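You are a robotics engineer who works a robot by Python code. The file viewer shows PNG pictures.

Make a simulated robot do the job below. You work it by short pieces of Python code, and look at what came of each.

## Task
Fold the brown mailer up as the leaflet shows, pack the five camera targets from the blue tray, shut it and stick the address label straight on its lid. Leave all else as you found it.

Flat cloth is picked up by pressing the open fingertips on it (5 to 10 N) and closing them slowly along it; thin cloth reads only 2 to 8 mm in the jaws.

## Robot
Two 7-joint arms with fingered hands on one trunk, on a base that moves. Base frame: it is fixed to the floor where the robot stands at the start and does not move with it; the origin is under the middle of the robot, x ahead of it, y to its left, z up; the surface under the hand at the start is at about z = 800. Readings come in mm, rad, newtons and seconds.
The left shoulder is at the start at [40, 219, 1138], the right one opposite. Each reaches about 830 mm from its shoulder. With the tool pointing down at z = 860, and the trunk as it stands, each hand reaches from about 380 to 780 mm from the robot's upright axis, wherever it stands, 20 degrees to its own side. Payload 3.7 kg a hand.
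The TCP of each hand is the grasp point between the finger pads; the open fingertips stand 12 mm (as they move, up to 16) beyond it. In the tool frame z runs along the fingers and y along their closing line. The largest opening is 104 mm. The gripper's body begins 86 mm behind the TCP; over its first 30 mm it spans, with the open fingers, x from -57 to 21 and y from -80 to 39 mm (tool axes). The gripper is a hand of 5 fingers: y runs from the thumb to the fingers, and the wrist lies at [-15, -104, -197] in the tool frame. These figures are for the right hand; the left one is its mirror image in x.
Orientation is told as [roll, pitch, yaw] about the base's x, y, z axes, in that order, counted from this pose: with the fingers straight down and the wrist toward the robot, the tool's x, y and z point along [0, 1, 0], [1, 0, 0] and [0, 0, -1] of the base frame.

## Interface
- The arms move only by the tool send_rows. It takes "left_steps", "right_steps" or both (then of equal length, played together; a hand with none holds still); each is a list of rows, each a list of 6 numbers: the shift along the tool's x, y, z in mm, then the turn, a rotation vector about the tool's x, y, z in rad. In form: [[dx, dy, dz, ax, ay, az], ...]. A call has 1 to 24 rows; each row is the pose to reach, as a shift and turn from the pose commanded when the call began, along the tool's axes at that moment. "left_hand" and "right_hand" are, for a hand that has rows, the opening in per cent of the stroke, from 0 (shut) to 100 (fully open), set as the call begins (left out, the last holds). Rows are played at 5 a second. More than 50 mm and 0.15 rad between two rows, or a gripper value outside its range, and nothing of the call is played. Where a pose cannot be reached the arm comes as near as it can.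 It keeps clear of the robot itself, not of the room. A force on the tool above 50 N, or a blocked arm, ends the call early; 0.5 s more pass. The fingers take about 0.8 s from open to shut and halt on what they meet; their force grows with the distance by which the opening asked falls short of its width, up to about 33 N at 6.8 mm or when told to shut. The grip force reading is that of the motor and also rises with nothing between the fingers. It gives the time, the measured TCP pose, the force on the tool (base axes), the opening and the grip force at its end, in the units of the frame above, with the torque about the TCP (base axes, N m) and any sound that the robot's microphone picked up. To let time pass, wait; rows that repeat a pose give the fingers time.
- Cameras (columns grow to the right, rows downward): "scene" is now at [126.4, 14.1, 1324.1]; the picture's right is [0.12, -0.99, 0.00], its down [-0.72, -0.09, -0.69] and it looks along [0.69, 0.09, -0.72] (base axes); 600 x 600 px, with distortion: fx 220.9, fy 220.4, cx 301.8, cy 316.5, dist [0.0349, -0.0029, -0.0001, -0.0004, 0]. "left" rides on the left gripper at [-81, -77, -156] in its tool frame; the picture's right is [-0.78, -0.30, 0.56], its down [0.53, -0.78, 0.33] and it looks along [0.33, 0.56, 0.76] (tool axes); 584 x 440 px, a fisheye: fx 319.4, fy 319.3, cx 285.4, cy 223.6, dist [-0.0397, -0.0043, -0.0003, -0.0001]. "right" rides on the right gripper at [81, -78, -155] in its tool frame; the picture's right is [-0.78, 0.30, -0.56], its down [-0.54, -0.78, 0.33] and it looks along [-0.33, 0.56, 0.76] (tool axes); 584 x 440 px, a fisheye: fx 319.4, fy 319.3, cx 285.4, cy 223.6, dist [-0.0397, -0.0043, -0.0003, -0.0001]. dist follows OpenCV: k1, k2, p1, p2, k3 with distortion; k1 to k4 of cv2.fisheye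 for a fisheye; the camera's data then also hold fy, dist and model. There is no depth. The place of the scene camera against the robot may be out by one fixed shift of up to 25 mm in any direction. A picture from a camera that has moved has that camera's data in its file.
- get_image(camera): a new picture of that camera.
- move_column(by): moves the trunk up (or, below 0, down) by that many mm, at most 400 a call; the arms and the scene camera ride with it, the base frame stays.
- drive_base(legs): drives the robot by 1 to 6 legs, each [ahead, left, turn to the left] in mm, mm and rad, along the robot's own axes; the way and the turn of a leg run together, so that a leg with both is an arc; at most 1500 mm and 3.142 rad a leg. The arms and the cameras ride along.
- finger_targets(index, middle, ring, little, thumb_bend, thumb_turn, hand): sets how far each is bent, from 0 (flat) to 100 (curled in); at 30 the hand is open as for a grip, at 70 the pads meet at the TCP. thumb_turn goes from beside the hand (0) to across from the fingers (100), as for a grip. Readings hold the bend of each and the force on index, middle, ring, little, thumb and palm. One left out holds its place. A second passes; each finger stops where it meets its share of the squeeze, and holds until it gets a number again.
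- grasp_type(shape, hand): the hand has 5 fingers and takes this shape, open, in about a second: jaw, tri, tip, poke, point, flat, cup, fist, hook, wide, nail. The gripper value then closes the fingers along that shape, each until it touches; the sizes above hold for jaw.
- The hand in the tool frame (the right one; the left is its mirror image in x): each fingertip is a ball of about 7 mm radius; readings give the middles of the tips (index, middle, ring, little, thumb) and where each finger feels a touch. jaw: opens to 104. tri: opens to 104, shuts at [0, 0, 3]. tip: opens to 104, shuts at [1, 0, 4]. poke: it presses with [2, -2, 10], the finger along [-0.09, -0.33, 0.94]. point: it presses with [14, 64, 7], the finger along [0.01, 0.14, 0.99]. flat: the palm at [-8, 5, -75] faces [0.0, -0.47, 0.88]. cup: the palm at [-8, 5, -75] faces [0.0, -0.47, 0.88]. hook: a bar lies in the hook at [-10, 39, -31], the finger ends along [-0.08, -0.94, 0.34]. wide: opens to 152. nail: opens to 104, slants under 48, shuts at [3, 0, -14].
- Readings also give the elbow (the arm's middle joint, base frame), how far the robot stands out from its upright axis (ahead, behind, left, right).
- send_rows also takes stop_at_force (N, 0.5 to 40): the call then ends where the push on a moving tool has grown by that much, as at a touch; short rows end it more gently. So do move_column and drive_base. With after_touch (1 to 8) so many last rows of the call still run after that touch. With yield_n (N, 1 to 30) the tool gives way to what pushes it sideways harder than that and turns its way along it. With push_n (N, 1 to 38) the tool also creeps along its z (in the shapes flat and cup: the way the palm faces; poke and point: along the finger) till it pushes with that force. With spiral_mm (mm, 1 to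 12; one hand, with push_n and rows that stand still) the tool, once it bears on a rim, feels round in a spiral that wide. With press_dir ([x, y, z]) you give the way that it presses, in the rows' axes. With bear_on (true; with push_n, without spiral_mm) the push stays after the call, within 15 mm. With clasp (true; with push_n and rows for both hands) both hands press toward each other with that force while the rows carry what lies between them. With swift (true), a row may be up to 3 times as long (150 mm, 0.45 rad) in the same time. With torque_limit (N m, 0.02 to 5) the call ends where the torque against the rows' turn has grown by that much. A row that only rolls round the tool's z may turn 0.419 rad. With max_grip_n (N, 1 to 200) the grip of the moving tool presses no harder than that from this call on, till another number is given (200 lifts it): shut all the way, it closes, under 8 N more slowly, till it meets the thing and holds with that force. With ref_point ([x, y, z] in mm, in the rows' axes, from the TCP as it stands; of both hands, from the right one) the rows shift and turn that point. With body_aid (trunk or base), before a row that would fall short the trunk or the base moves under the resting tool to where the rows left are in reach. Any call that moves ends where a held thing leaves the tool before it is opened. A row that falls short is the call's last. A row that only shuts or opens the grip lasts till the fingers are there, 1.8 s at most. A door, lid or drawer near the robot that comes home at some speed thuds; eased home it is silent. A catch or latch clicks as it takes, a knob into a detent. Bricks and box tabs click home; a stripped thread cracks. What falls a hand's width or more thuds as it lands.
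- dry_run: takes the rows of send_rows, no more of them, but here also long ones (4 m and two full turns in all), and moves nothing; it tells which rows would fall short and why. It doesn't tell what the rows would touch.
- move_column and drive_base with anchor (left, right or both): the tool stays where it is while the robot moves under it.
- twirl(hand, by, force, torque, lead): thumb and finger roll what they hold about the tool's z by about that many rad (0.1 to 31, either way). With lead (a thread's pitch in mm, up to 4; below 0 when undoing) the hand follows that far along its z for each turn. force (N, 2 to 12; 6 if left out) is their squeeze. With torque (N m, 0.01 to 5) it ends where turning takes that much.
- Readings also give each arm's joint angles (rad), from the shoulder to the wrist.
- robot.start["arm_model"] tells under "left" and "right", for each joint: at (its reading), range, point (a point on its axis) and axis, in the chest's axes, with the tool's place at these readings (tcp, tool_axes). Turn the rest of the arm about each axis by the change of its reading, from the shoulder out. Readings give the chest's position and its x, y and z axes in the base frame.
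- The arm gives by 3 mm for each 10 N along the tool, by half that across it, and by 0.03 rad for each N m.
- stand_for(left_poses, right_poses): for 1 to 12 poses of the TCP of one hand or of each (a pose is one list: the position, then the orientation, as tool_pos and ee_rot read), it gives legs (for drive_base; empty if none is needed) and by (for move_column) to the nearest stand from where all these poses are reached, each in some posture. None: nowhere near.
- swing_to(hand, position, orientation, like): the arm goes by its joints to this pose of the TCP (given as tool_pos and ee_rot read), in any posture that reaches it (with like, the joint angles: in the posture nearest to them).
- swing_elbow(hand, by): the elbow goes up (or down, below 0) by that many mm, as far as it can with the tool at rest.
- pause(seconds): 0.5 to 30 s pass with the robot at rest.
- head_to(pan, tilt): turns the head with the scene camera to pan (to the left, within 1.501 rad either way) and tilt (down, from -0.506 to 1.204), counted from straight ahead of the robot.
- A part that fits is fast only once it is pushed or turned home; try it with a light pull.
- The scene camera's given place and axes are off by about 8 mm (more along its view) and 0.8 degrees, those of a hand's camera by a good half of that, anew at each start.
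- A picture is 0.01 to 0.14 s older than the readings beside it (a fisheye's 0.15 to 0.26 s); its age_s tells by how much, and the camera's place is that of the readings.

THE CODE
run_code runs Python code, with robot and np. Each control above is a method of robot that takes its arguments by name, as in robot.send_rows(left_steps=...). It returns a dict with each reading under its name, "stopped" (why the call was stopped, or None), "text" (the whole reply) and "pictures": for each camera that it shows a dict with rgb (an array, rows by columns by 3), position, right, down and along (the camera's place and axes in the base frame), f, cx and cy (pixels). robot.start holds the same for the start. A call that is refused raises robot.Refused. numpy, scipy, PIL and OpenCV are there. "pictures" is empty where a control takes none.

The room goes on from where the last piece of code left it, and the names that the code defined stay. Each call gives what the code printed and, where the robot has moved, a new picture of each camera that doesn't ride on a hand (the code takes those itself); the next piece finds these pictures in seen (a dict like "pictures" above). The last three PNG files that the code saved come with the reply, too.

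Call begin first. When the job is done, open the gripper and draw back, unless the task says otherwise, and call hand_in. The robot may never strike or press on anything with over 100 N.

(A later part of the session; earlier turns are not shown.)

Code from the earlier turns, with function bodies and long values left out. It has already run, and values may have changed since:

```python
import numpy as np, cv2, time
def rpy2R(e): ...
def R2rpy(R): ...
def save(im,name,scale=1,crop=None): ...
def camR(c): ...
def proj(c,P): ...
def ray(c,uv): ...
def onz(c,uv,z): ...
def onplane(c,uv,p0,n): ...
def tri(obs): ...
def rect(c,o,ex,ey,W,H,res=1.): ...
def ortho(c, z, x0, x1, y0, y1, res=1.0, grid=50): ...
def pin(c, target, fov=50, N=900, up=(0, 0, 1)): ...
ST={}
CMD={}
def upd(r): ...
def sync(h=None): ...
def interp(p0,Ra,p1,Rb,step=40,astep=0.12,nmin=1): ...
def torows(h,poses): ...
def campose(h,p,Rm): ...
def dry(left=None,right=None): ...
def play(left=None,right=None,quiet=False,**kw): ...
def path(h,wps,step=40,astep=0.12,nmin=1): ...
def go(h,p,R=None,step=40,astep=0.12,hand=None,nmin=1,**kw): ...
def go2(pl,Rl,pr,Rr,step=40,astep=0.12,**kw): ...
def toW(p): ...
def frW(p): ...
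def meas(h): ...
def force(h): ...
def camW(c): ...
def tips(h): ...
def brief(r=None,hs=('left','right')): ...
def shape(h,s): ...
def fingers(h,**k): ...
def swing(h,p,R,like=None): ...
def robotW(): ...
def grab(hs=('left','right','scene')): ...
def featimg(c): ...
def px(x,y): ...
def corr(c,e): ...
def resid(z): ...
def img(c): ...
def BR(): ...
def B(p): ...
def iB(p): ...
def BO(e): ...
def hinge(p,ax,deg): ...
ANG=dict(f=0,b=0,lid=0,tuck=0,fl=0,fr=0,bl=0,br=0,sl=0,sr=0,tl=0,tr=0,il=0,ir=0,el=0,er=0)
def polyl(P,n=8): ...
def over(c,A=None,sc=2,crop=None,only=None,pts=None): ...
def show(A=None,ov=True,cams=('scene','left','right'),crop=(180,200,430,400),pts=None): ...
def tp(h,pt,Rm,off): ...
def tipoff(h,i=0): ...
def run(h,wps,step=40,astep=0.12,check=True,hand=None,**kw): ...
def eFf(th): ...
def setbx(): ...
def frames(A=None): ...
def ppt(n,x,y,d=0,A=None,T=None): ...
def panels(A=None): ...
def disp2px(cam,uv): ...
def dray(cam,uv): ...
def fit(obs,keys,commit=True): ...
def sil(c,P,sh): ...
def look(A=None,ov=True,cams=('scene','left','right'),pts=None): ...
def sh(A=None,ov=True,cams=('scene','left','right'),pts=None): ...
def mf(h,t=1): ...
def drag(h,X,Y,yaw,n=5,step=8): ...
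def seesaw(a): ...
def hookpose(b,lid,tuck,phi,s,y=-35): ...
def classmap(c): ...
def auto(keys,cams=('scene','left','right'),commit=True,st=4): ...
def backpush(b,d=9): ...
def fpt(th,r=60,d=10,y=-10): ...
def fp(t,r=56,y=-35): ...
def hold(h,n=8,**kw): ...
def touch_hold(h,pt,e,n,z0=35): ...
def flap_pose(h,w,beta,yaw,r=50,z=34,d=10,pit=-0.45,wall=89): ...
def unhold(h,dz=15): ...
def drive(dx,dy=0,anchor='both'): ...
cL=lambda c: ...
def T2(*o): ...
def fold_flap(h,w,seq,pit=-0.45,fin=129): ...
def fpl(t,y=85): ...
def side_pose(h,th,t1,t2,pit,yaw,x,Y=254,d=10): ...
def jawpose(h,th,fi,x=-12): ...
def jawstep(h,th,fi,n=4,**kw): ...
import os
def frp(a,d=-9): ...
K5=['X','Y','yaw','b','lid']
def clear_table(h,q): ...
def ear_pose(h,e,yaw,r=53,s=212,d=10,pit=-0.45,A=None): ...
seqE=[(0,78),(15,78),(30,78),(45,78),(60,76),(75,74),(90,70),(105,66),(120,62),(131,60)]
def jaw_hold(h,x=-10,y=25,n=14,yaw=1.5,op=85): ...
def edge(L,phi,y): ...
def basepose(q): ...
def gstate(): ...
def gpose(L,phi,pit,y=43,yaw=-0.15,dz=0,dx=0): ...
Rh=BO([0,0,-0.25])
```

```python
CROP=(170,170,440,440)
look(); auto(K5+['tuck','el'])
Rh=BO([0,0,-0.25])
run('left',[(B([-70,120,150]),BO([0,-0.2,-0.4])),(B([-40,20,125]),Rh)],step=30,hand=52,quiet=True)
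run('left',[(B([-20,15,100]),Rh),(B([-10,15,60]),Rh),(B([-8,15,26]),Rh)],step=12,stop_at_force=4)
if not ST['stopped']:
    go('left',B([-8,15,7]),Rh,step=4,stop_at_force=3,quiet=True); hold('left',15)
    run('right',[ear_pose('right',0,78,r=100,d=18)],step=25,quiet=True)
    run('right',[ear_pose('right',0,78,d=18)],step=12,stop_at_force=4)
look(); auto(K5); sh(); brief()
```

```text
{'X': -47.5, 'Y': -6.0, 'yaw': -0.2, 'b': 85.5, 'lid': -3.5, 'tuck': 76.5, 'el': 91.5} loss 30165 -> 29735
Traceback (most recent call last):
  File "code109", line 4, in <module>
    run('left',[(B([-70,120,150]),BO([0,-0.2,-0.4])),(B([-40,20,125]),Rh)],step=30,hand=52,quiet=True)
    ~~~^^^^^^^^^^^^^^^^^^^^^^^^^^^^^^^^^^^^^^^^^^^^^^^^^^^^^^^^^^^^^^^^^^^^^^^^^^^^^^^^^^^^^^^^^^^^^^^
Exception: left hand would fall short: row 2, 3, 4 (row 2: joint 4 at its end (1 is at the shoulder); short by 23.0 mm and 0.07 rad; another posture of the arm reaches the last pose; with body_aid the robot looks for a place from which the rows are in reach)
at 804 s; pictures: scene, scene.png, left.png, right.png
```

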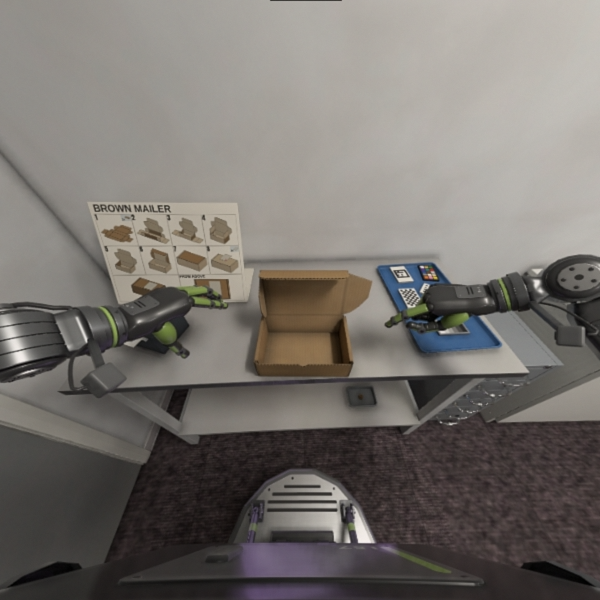

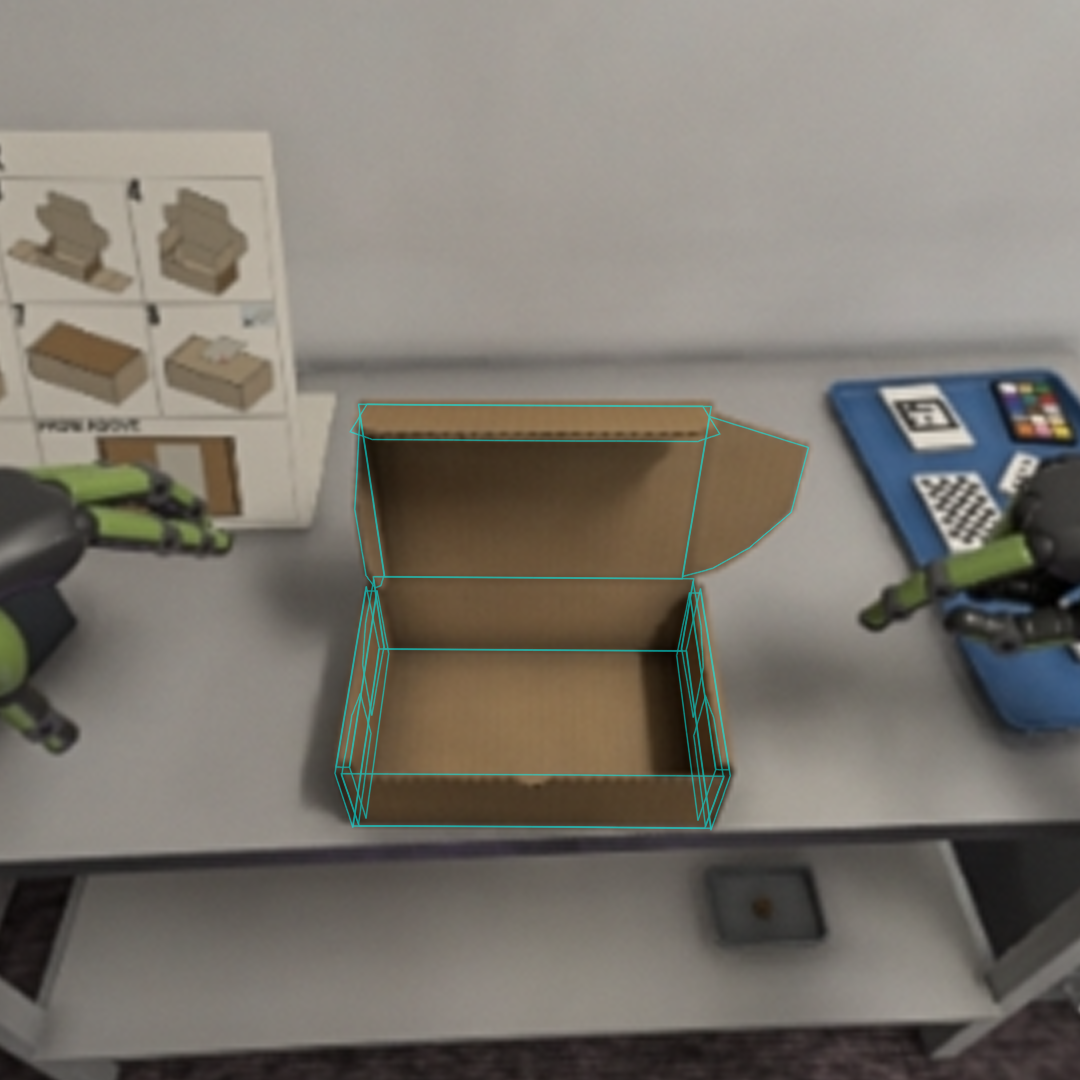

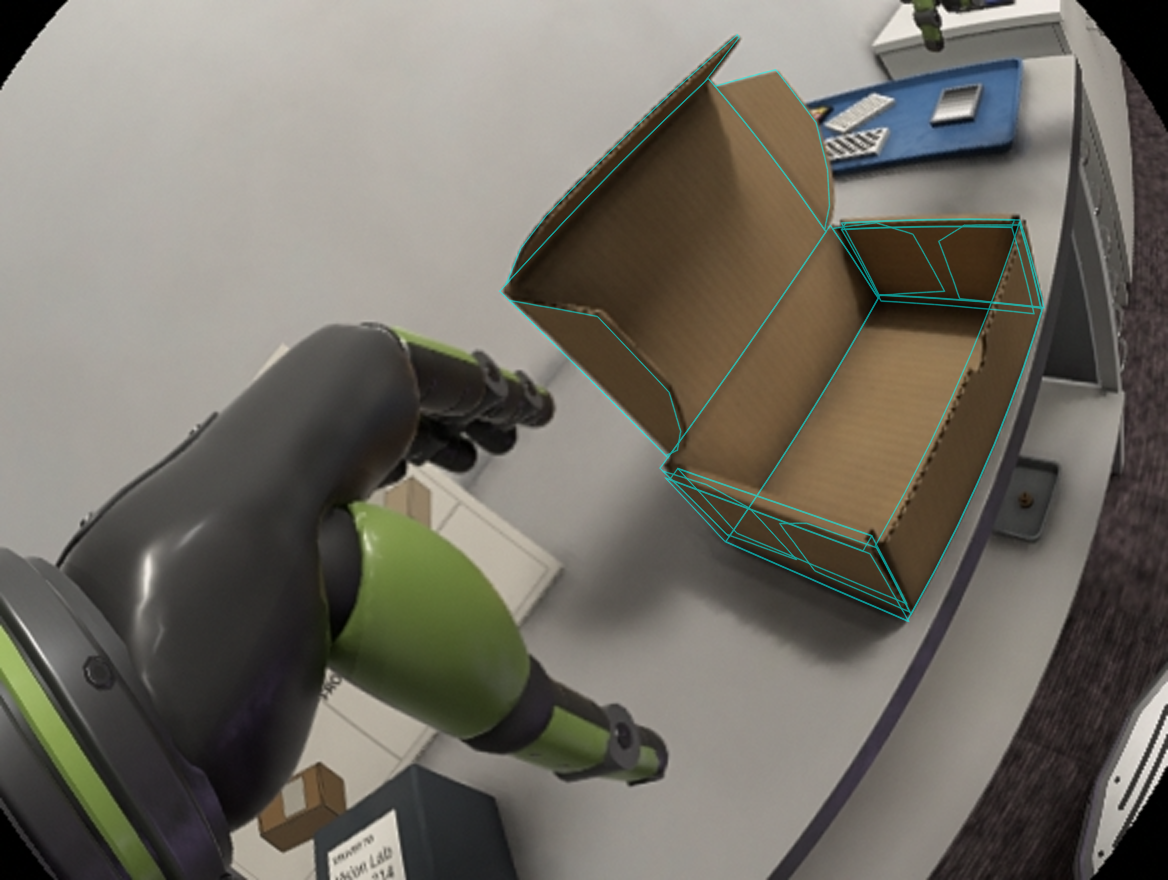

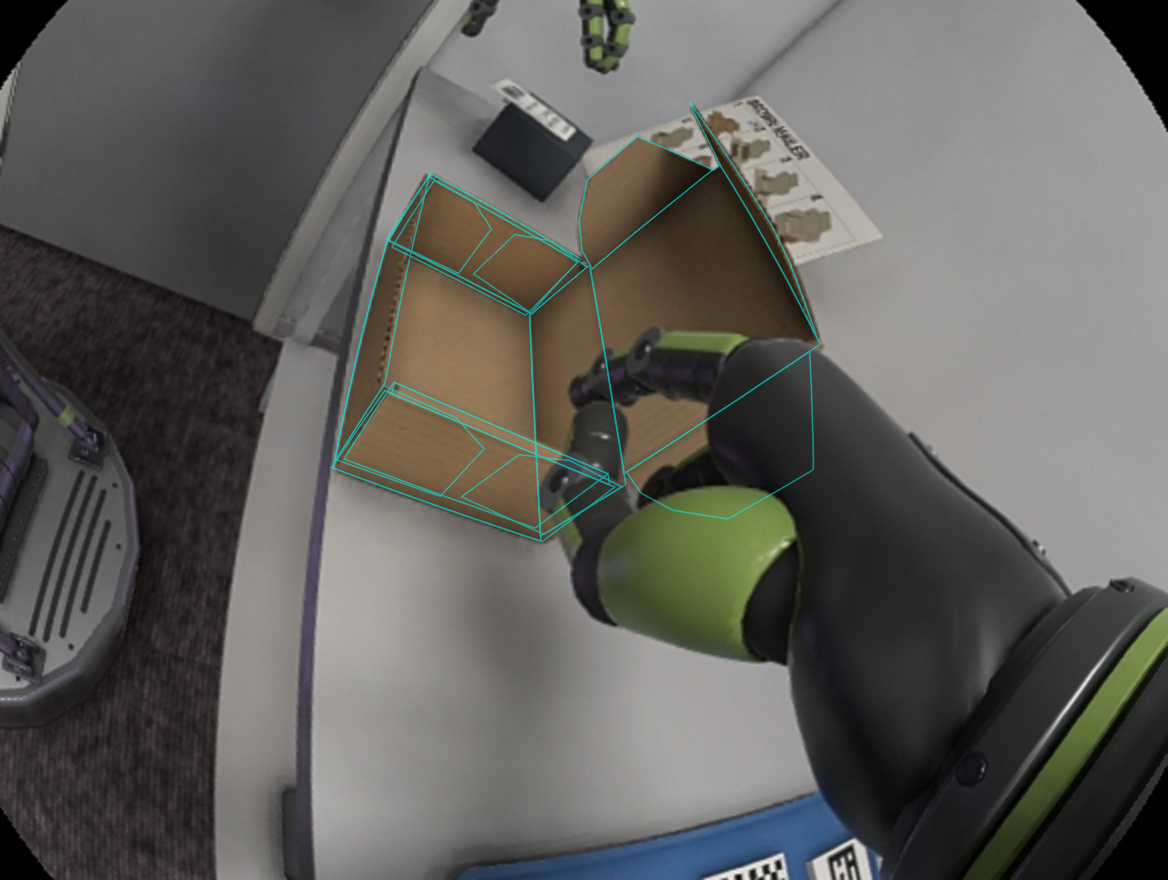

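```python
play(left=[CMD['left']]*2,left_hand=52,quiet=True)
wp=[(B([-62,170,135]),BO([0,0.1,-0.4])),(B([-55,80,120]),BO([0,0.1,-0.3])),(B([-40,20,115]),BO([0,0.05,-0.25]))]
print(dry(left=path('left',wp,30)))
run('left',wp,step=30,quiet=True)
run('left',[(B([-20,15,95]),Rh),(B([-10,15,60]),Rh),(B([-8,15,26]),Rh)],step=12,stop_at_force=4)
if not ST['stopped']:
    go('left',B([-8,15,7]),Rh,step=4,stop_at_force=3,quiet=True); hold('left',15)
    run('right',[ear_pose('right',0,78,r=100,d=18)],step=25,quiet=True)
    run('right',[ear_pose('right',0,78,d=18)],step=12,stop_at_force=4)
look(); auto(K5); sh(); brief()
```

```text
every row is in reach
left fingertips at the last pose, as now bent (base frame): [[556.0, -93.0, 910.0], [565.0, -79.0, 910.0], [574.0, -66.0, 913.0], [585.0, -55.0, 926.0], [502.0, -50.0, 914.0]]
t=816.1
 left p=[-58.4   8.9  25.3] rpy=[-0.0, 0.0, -0.25] F=[0.5 0.6 0.8] w=54.5 ff=[0.0, 0.0, 0.0, 0.0, 0.1, 0.1] err=3.0
STOPPED: stopped in row 5 (left hand): the force on the tool changed by as much as was asked; the commanded pose now lies on the row's line, as far along as the tool got
t=819.1
 left p=[-56.    8.1  14.6] rpy=[-0.0, -0.01, -0.25] F=[-1.6  4.2 14.3] w=54.1 ff=[8.2, 2.8, 0.1, 0.0, 4.1, 0.1] err=0.0
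t=824.2
 right p=[  58.2 -223.1  112.7] rpy=[-0.0, -0.45, 1.36] F=[-0.   0.7  0.6] w=95.8 ff=[0.0, 0.0, 0.0, 0.0, 0.1, 0.1] err=0.7
{'X': -47.5, 'Y': -6.5, 'yaw': -0.2, 'b': 85.5, 'lid': -3.5} loss 29618 -> 29428
t=824.2
 left p=[-53.9   6.8  15.1] rpy=[-0.01, -0.01, -0.25] F=[ 1.6 -0.5 13.1] w=46.2 ff=[9.5, 0.1, 0.0, 0.0, 3.3, 0.0] err=2.4
 right p=[  58.2 -223.1  112.7] rpy=[-0.0, -0.45, 1.36] F=[-0.   0.7  0.6] w=95.8 ff=[0.0, 0.0, 0.0, 0.0, 0.1, 0.1] err=0.7
at 824 s; pictures: scene, scene.png, left.png, right.png
```

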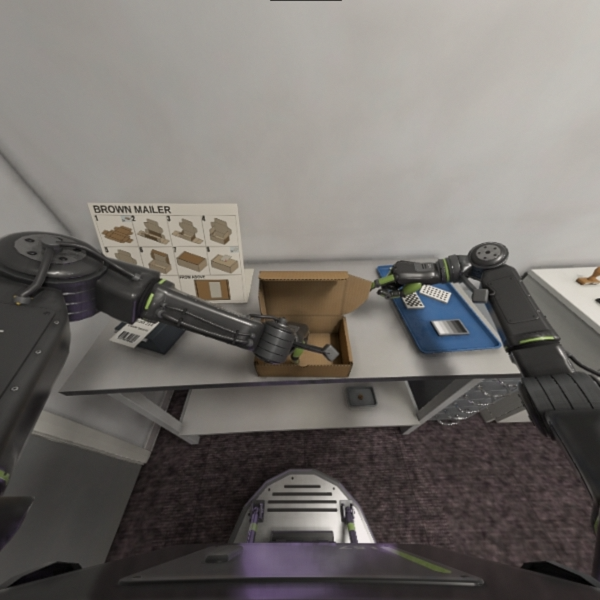

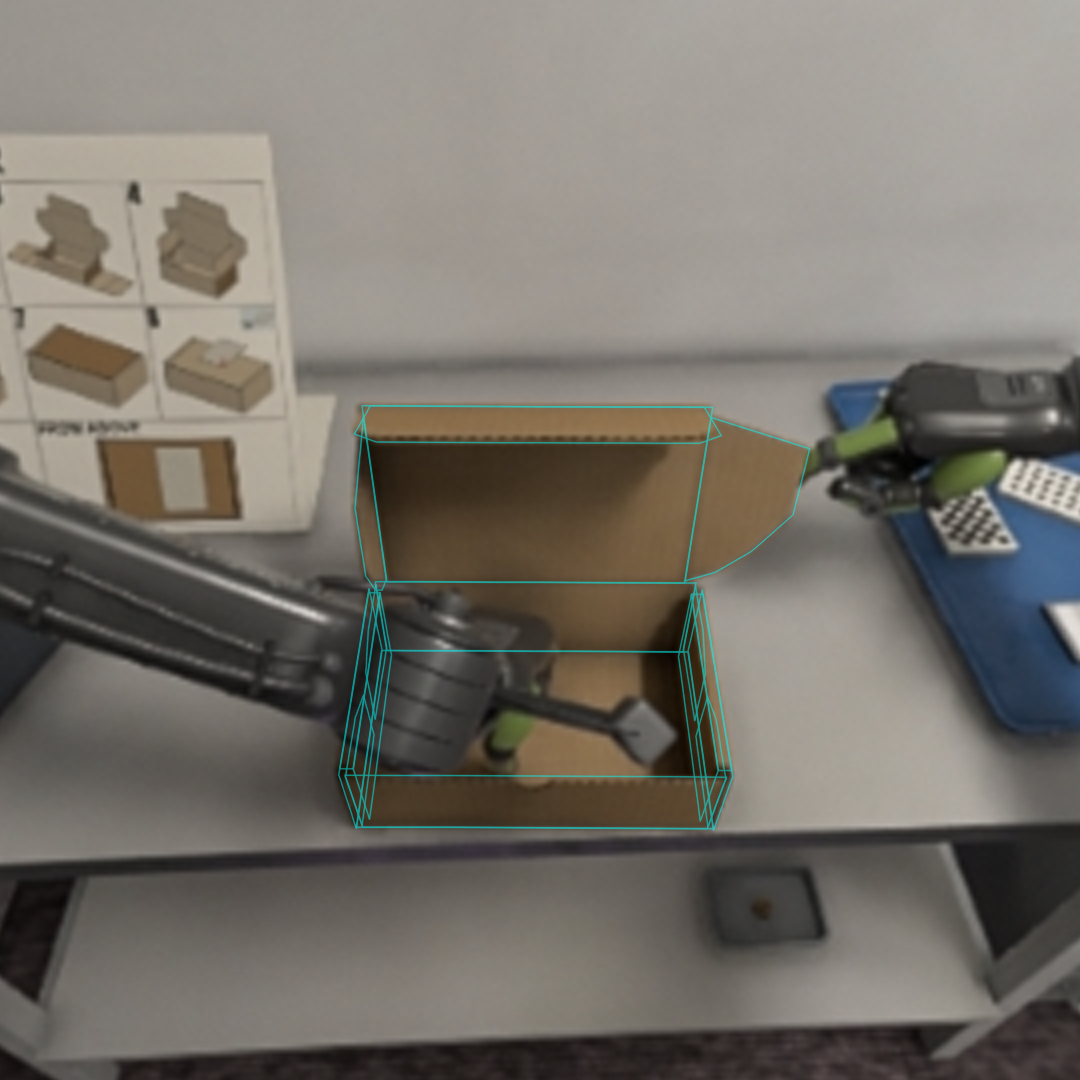

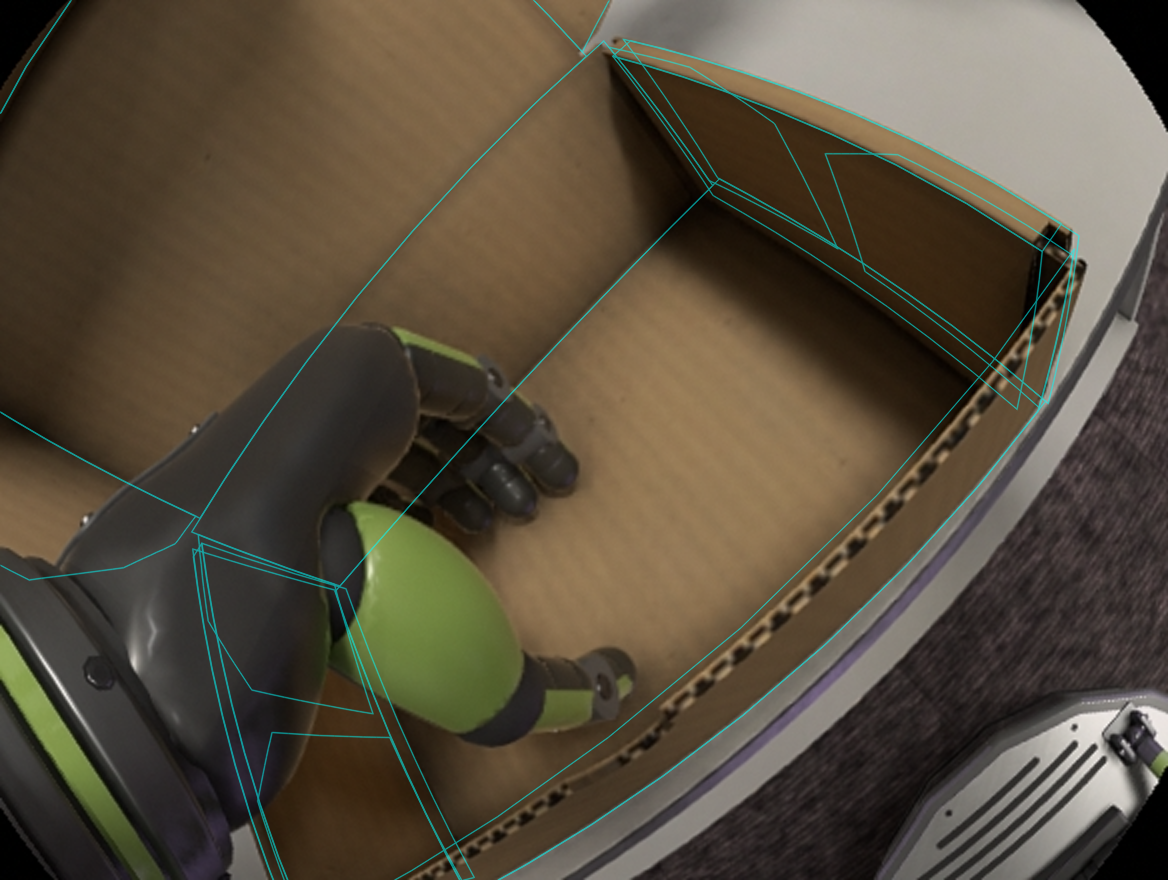

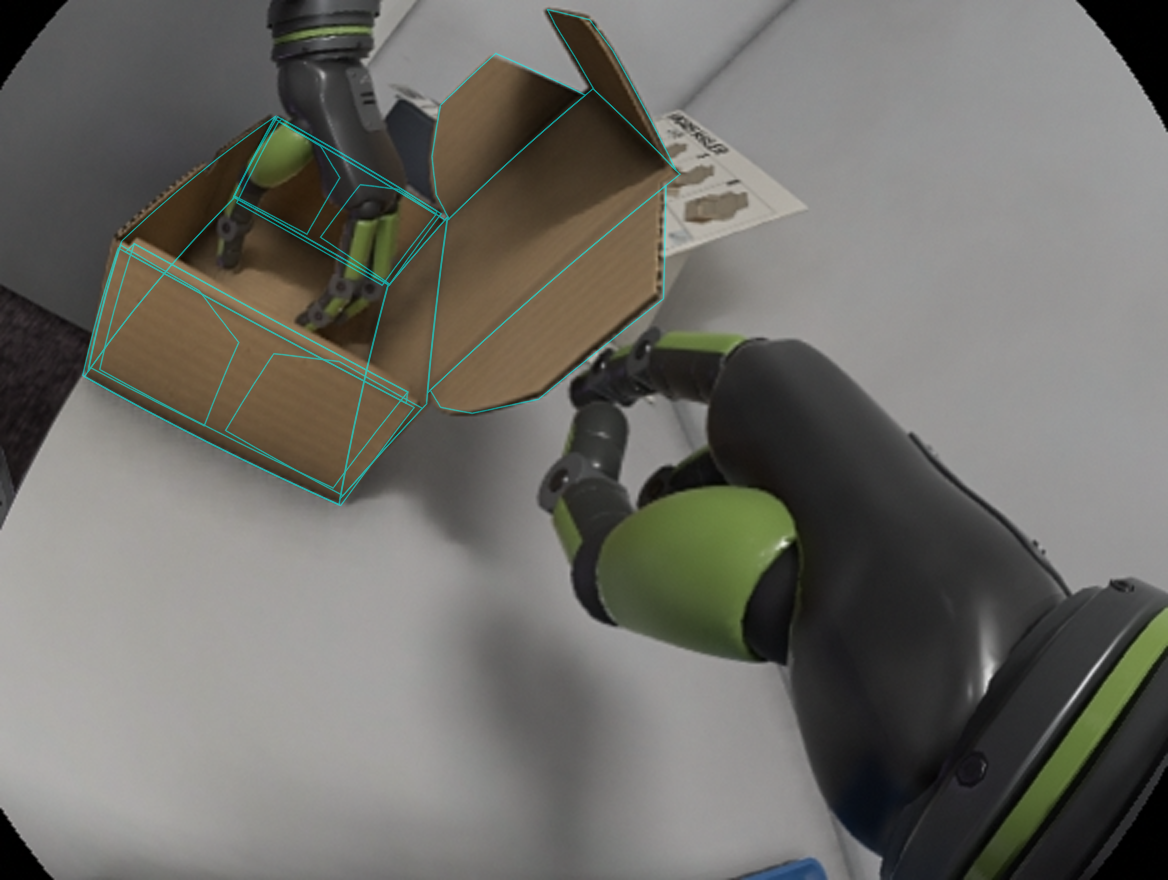

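```python
h='right'
def LA(L): 
    b=float(np.clip(85.5+(L-82)*0.3,85,90.5)); return dict(b=b,lid=L-b)
run(h,[ear_pose(h,e,y,r=r,A=LA(L)) for e,y,r,L in ((0,78,53,82),(5,78,53,89),(15,78,52,94),(30,78,50,98),(45,78,48,101),(62,76,46,101))],step=7,stop_at_force=8); print(mf(h))
ANG.update(er=58,**LA(103))
look(); auto(K5+['er']); sh(); brief()
```

```text
t=828.4
 right p=[ -26.8 -201.3  107.9] rpy=[0.0, -0.45, 1.32] F=[ 1.4 -1.1  0.5] w=95.8 ff=[2.2, 0.1, 0.0, 0.0, 0.0, 0.0] err=1.8
[ 1.5 -1.6 -0.2]
{'X': -49.5, 'Y': -6.5, 'yaw': 0.2, 'b': 91.0, 'lid': 8.5, 'er': 61.0} loss 32219 -> 30563
t=829.4
 left p=[-53.9   6.4  15.3] rpy=[-0.01, -0.01, -0.25] F=[ 0.6  0.4 15.2] w=47.3 ff=[2.9, 3.3, 0.0, 0.0, 9.4, 0.0] err=2.7
 right p=[ -26.9 -201.4  107.9] rpy=[0.0, -0.45, 1.32] F=[ 2.4 -0.8  0. ] w=95.8 ff=[2.0, 0.0, 0.1, 0.0, 0.1, 0.1] err=1.9
at 829 s; pictures: scene, scene.png, left.png, right.png
```

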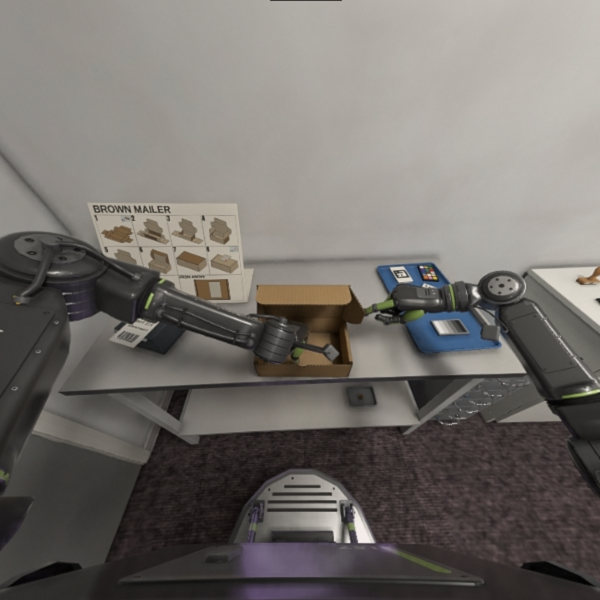

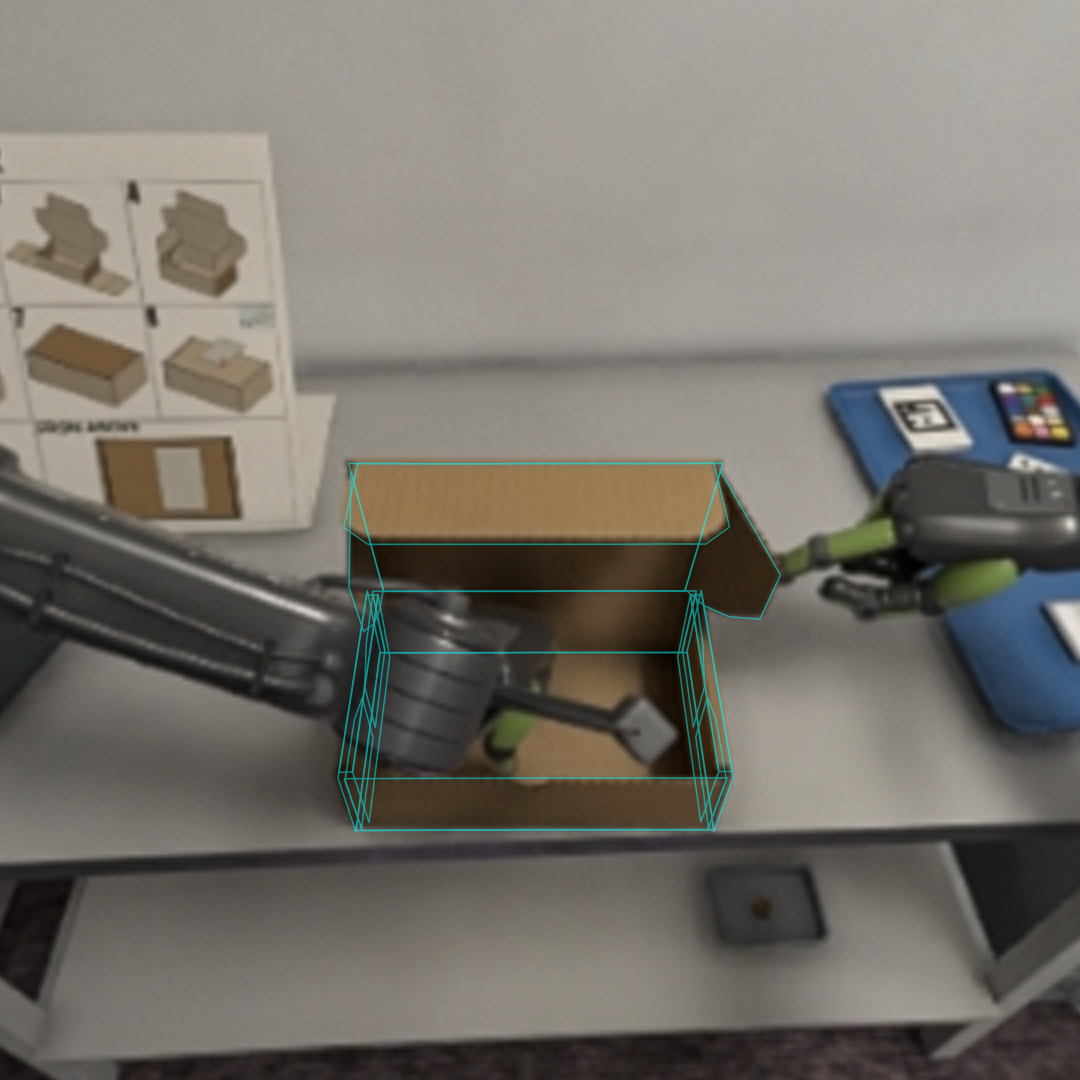

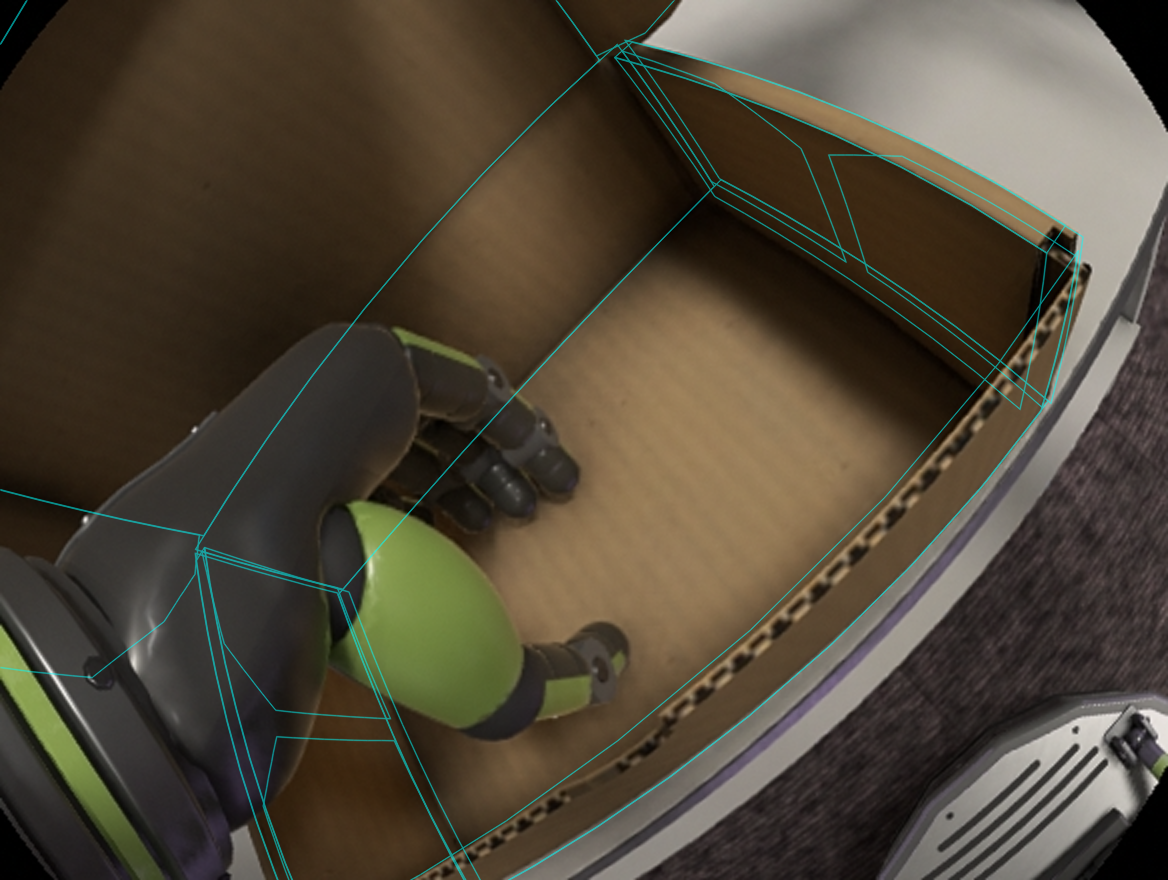

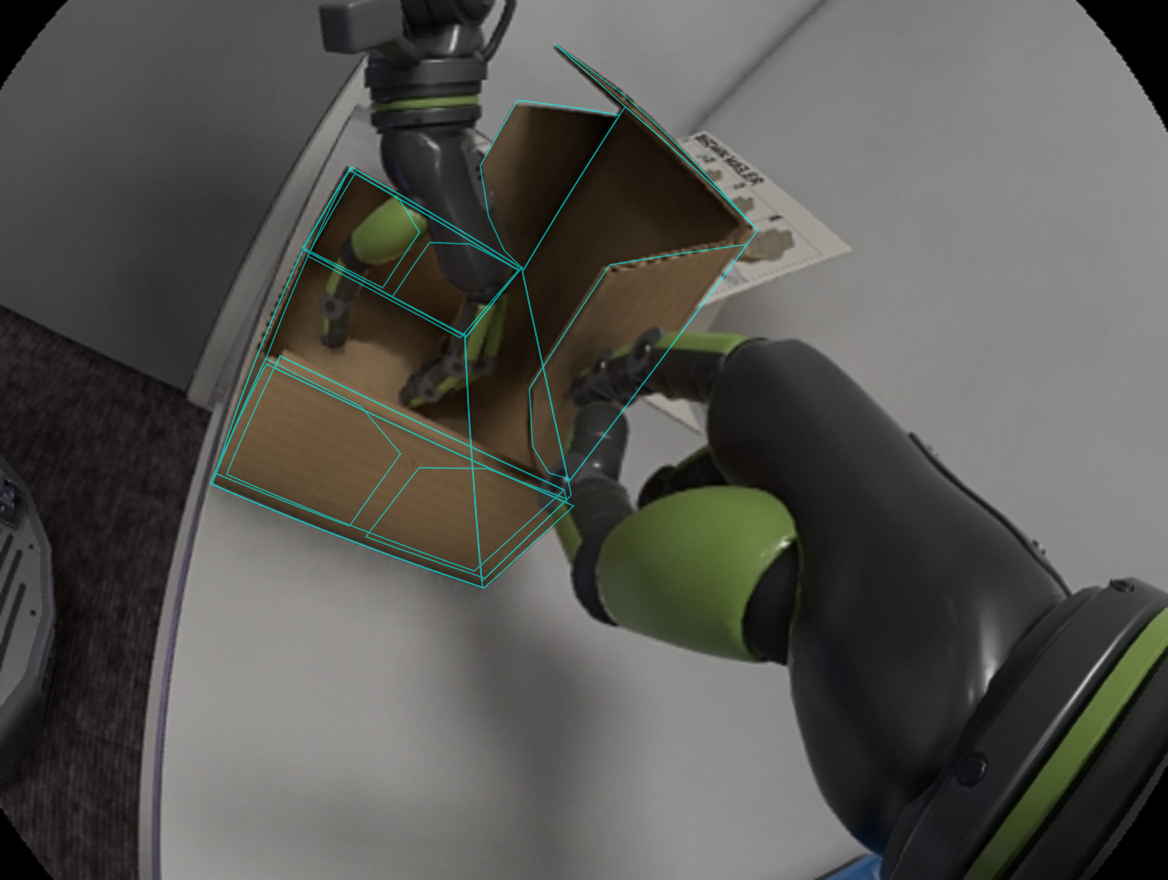

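```python
ANG.update(X=-48); setbx()
run(h,[ear_pose(h,e,y,r=r,A=LA(L)) for e,y,r,L in ((78,73,47,98),(95,70,48,96),(110,66,48,94))],step=6,stop_at_force=8); print(mf(h))
ANG.update(er=108,**LA(95))
look(); auto(K5+['er']); sh(); brief()
```

```text
t=831.5
 right p=[ -38.  -163.1  113.8] rpy=[-0.0, -0.45, 1.16] F=[-0.6 -2.5  0.4] w=95.8 ff=[1.7, 0.1, 0.0, 0.0, 0.0, 0.0] err=2.2
[-0.1 -1.6  0.1]
{'X': -49.5, 'Y': -6.5, 'yaw': 0.2, 'b': 90.6, 'lid': 2.8, 'er': 106.0} loss 31122 -> 30431
t=832.5
 left p=[-53.9   6.4  15.3] rpy=[-0.01, -0.01, -0.25] F=[ 1.6 -0.1 15.6] w=47.5 ff=[2.8, 3.5, 0.0, 0.1, 9.4, 0.0] err=2.7
 right p=[ -37.8 -162.8  113.9] rpy=[0.0, -0.45, 1.16] F=[-0.2 -2.1  0.7] w=0.0 ff=[1.6, 0.0, 0.0, 0.1, 0.1, 0.0] err=2.2
at 833 s; pictures: scene, scene.png, left.png, right.png
```

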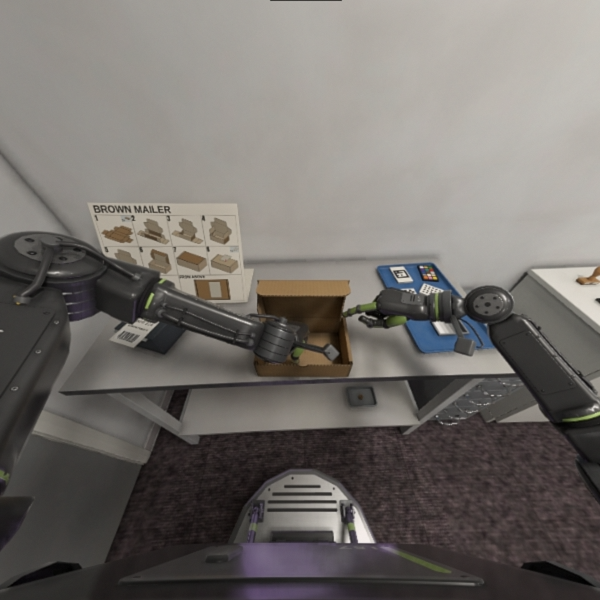

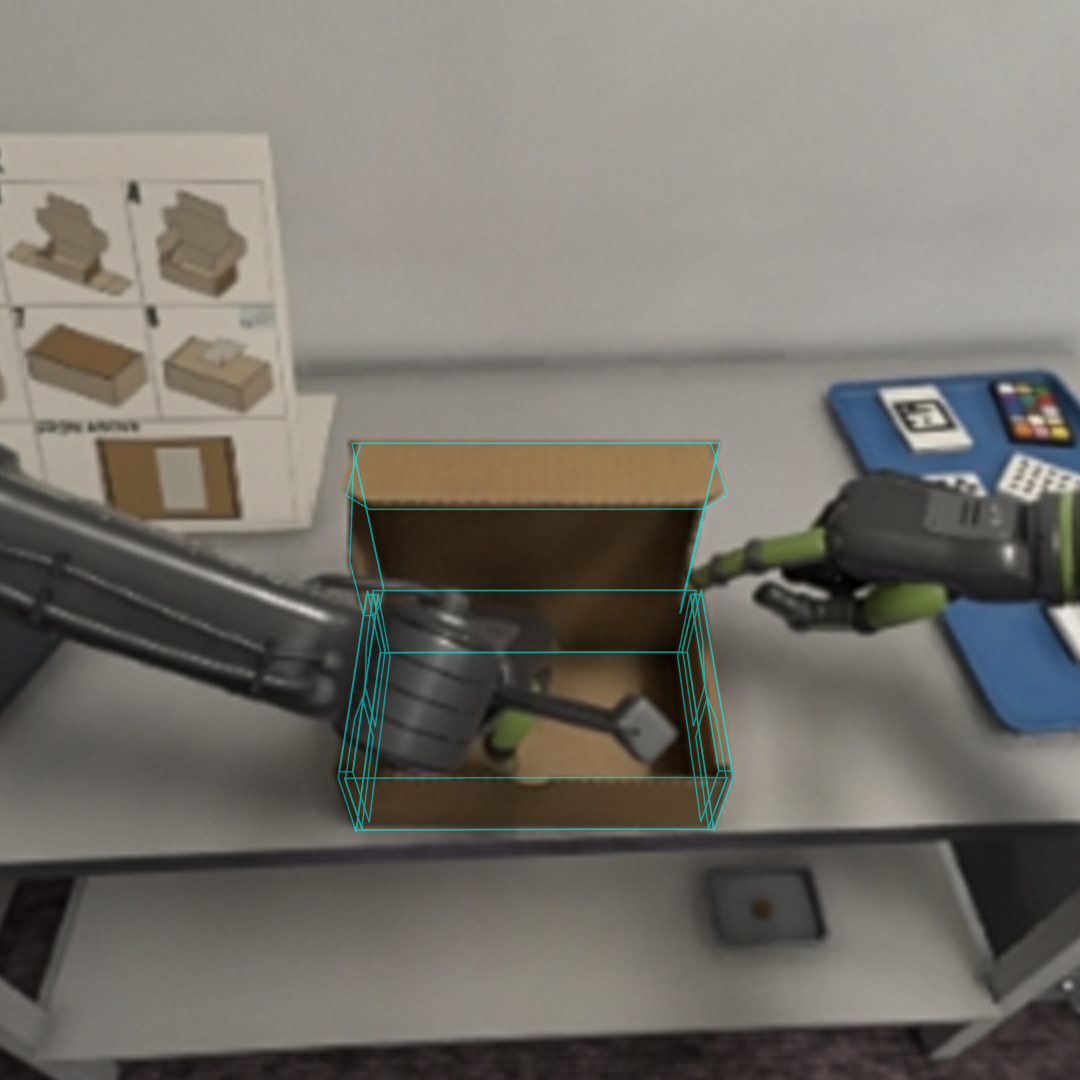

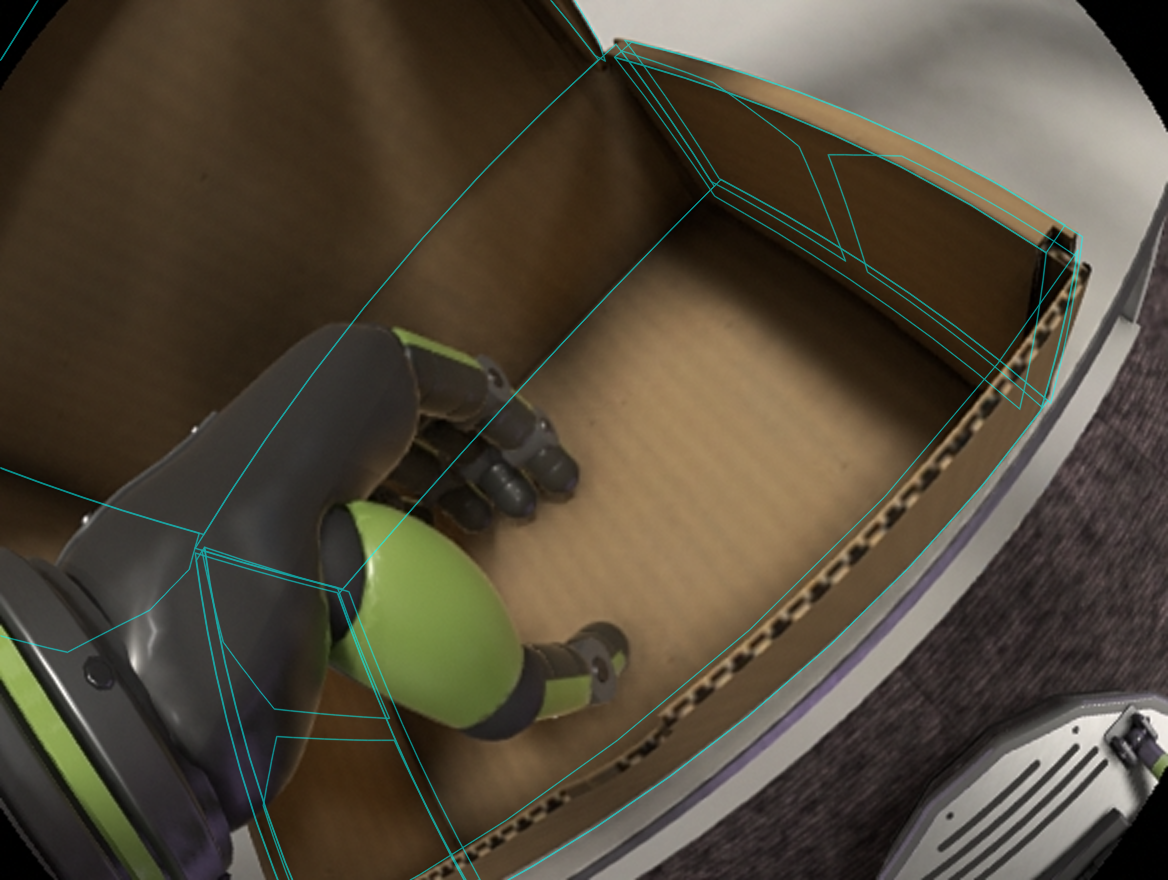

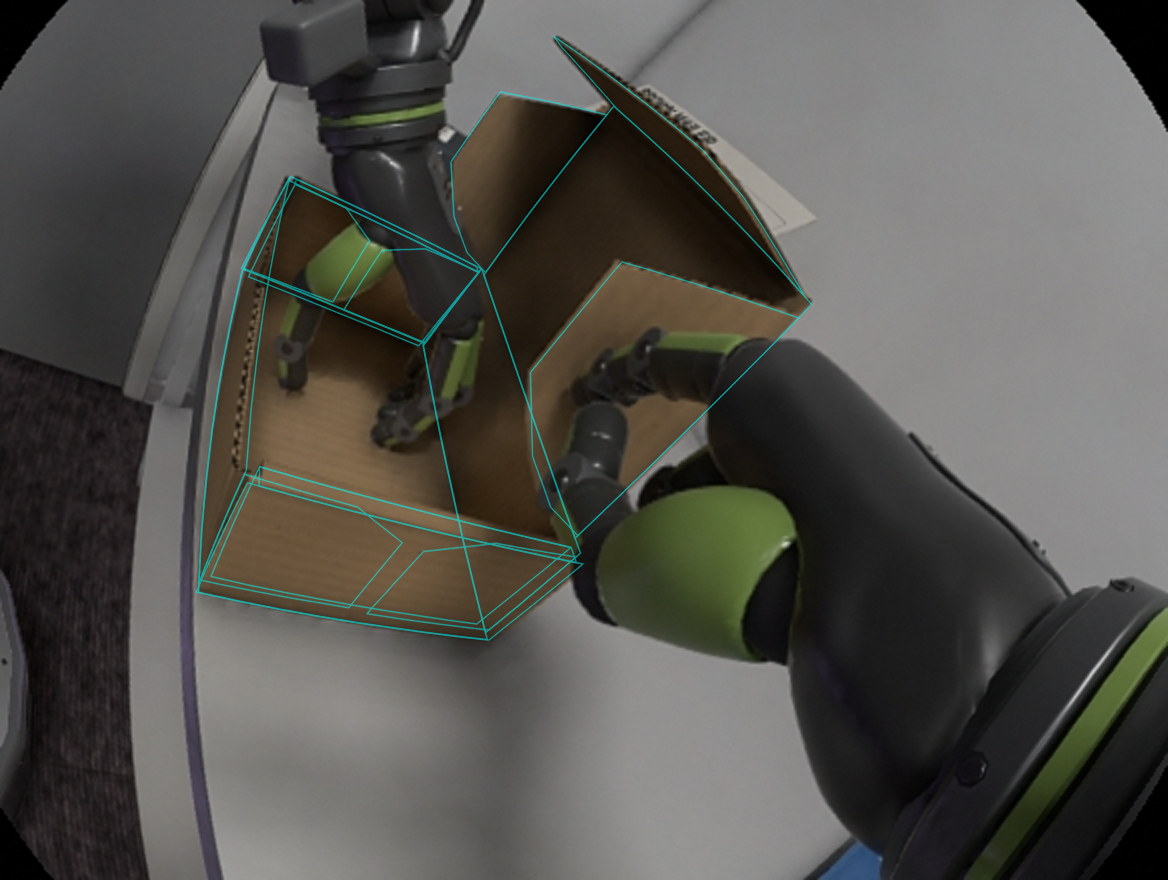

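```python
run(h,[ear_pose(h,e,y,r=r,A=LA(L)) for e,y,r,L in ((122,62,47,91),(135,60,46,88))],step=5,stop_at_force=8); print(mf(h))
ANG.update(er=133,**LA(88))
look(); auto(K5+['er']); sh(cams=('right',)); os.rename('right.png','max.png')
run(h,[ear_pose(h,e,y,r=46,A=LA(87)) for e,y in ((120,62),(105,66),(90,70),(65,74))],step=8,quiet=True)
ANG.update(er=95)
look(); auto(K5+['er','el','tuck']); sh(cams=('scene','right')); os.utime('max.png')
```

```text
t=834.3
 right p=[ -29.6 -143.2  118.4] rpy=[0.0, -0.45, 1.05] F=[-1.7 -3.2  0.9] w=96.1 ff=[2.7, 0.1, 0.0, 0.0, 0.0, 0.0] err=2.9
[-1.  -2.   0.4]
{'X': -49.5, 'Y': -6.5, 'yaw': 0.4, 'b': 89.3, 'lid': -2.6, 'er': 133.0} loss 29666 -> 29577
{'X': -50.0, 'Y': -6.5, 'yaw': 0.2, 'b': 90.8, 'lid': -3.4, 'er': 93.0, 'el': 92.5, 'tuck': 77.5} loss 31243 -> 30328
at 837 s; pictures: scene, scene.png, max.png, right.png
```

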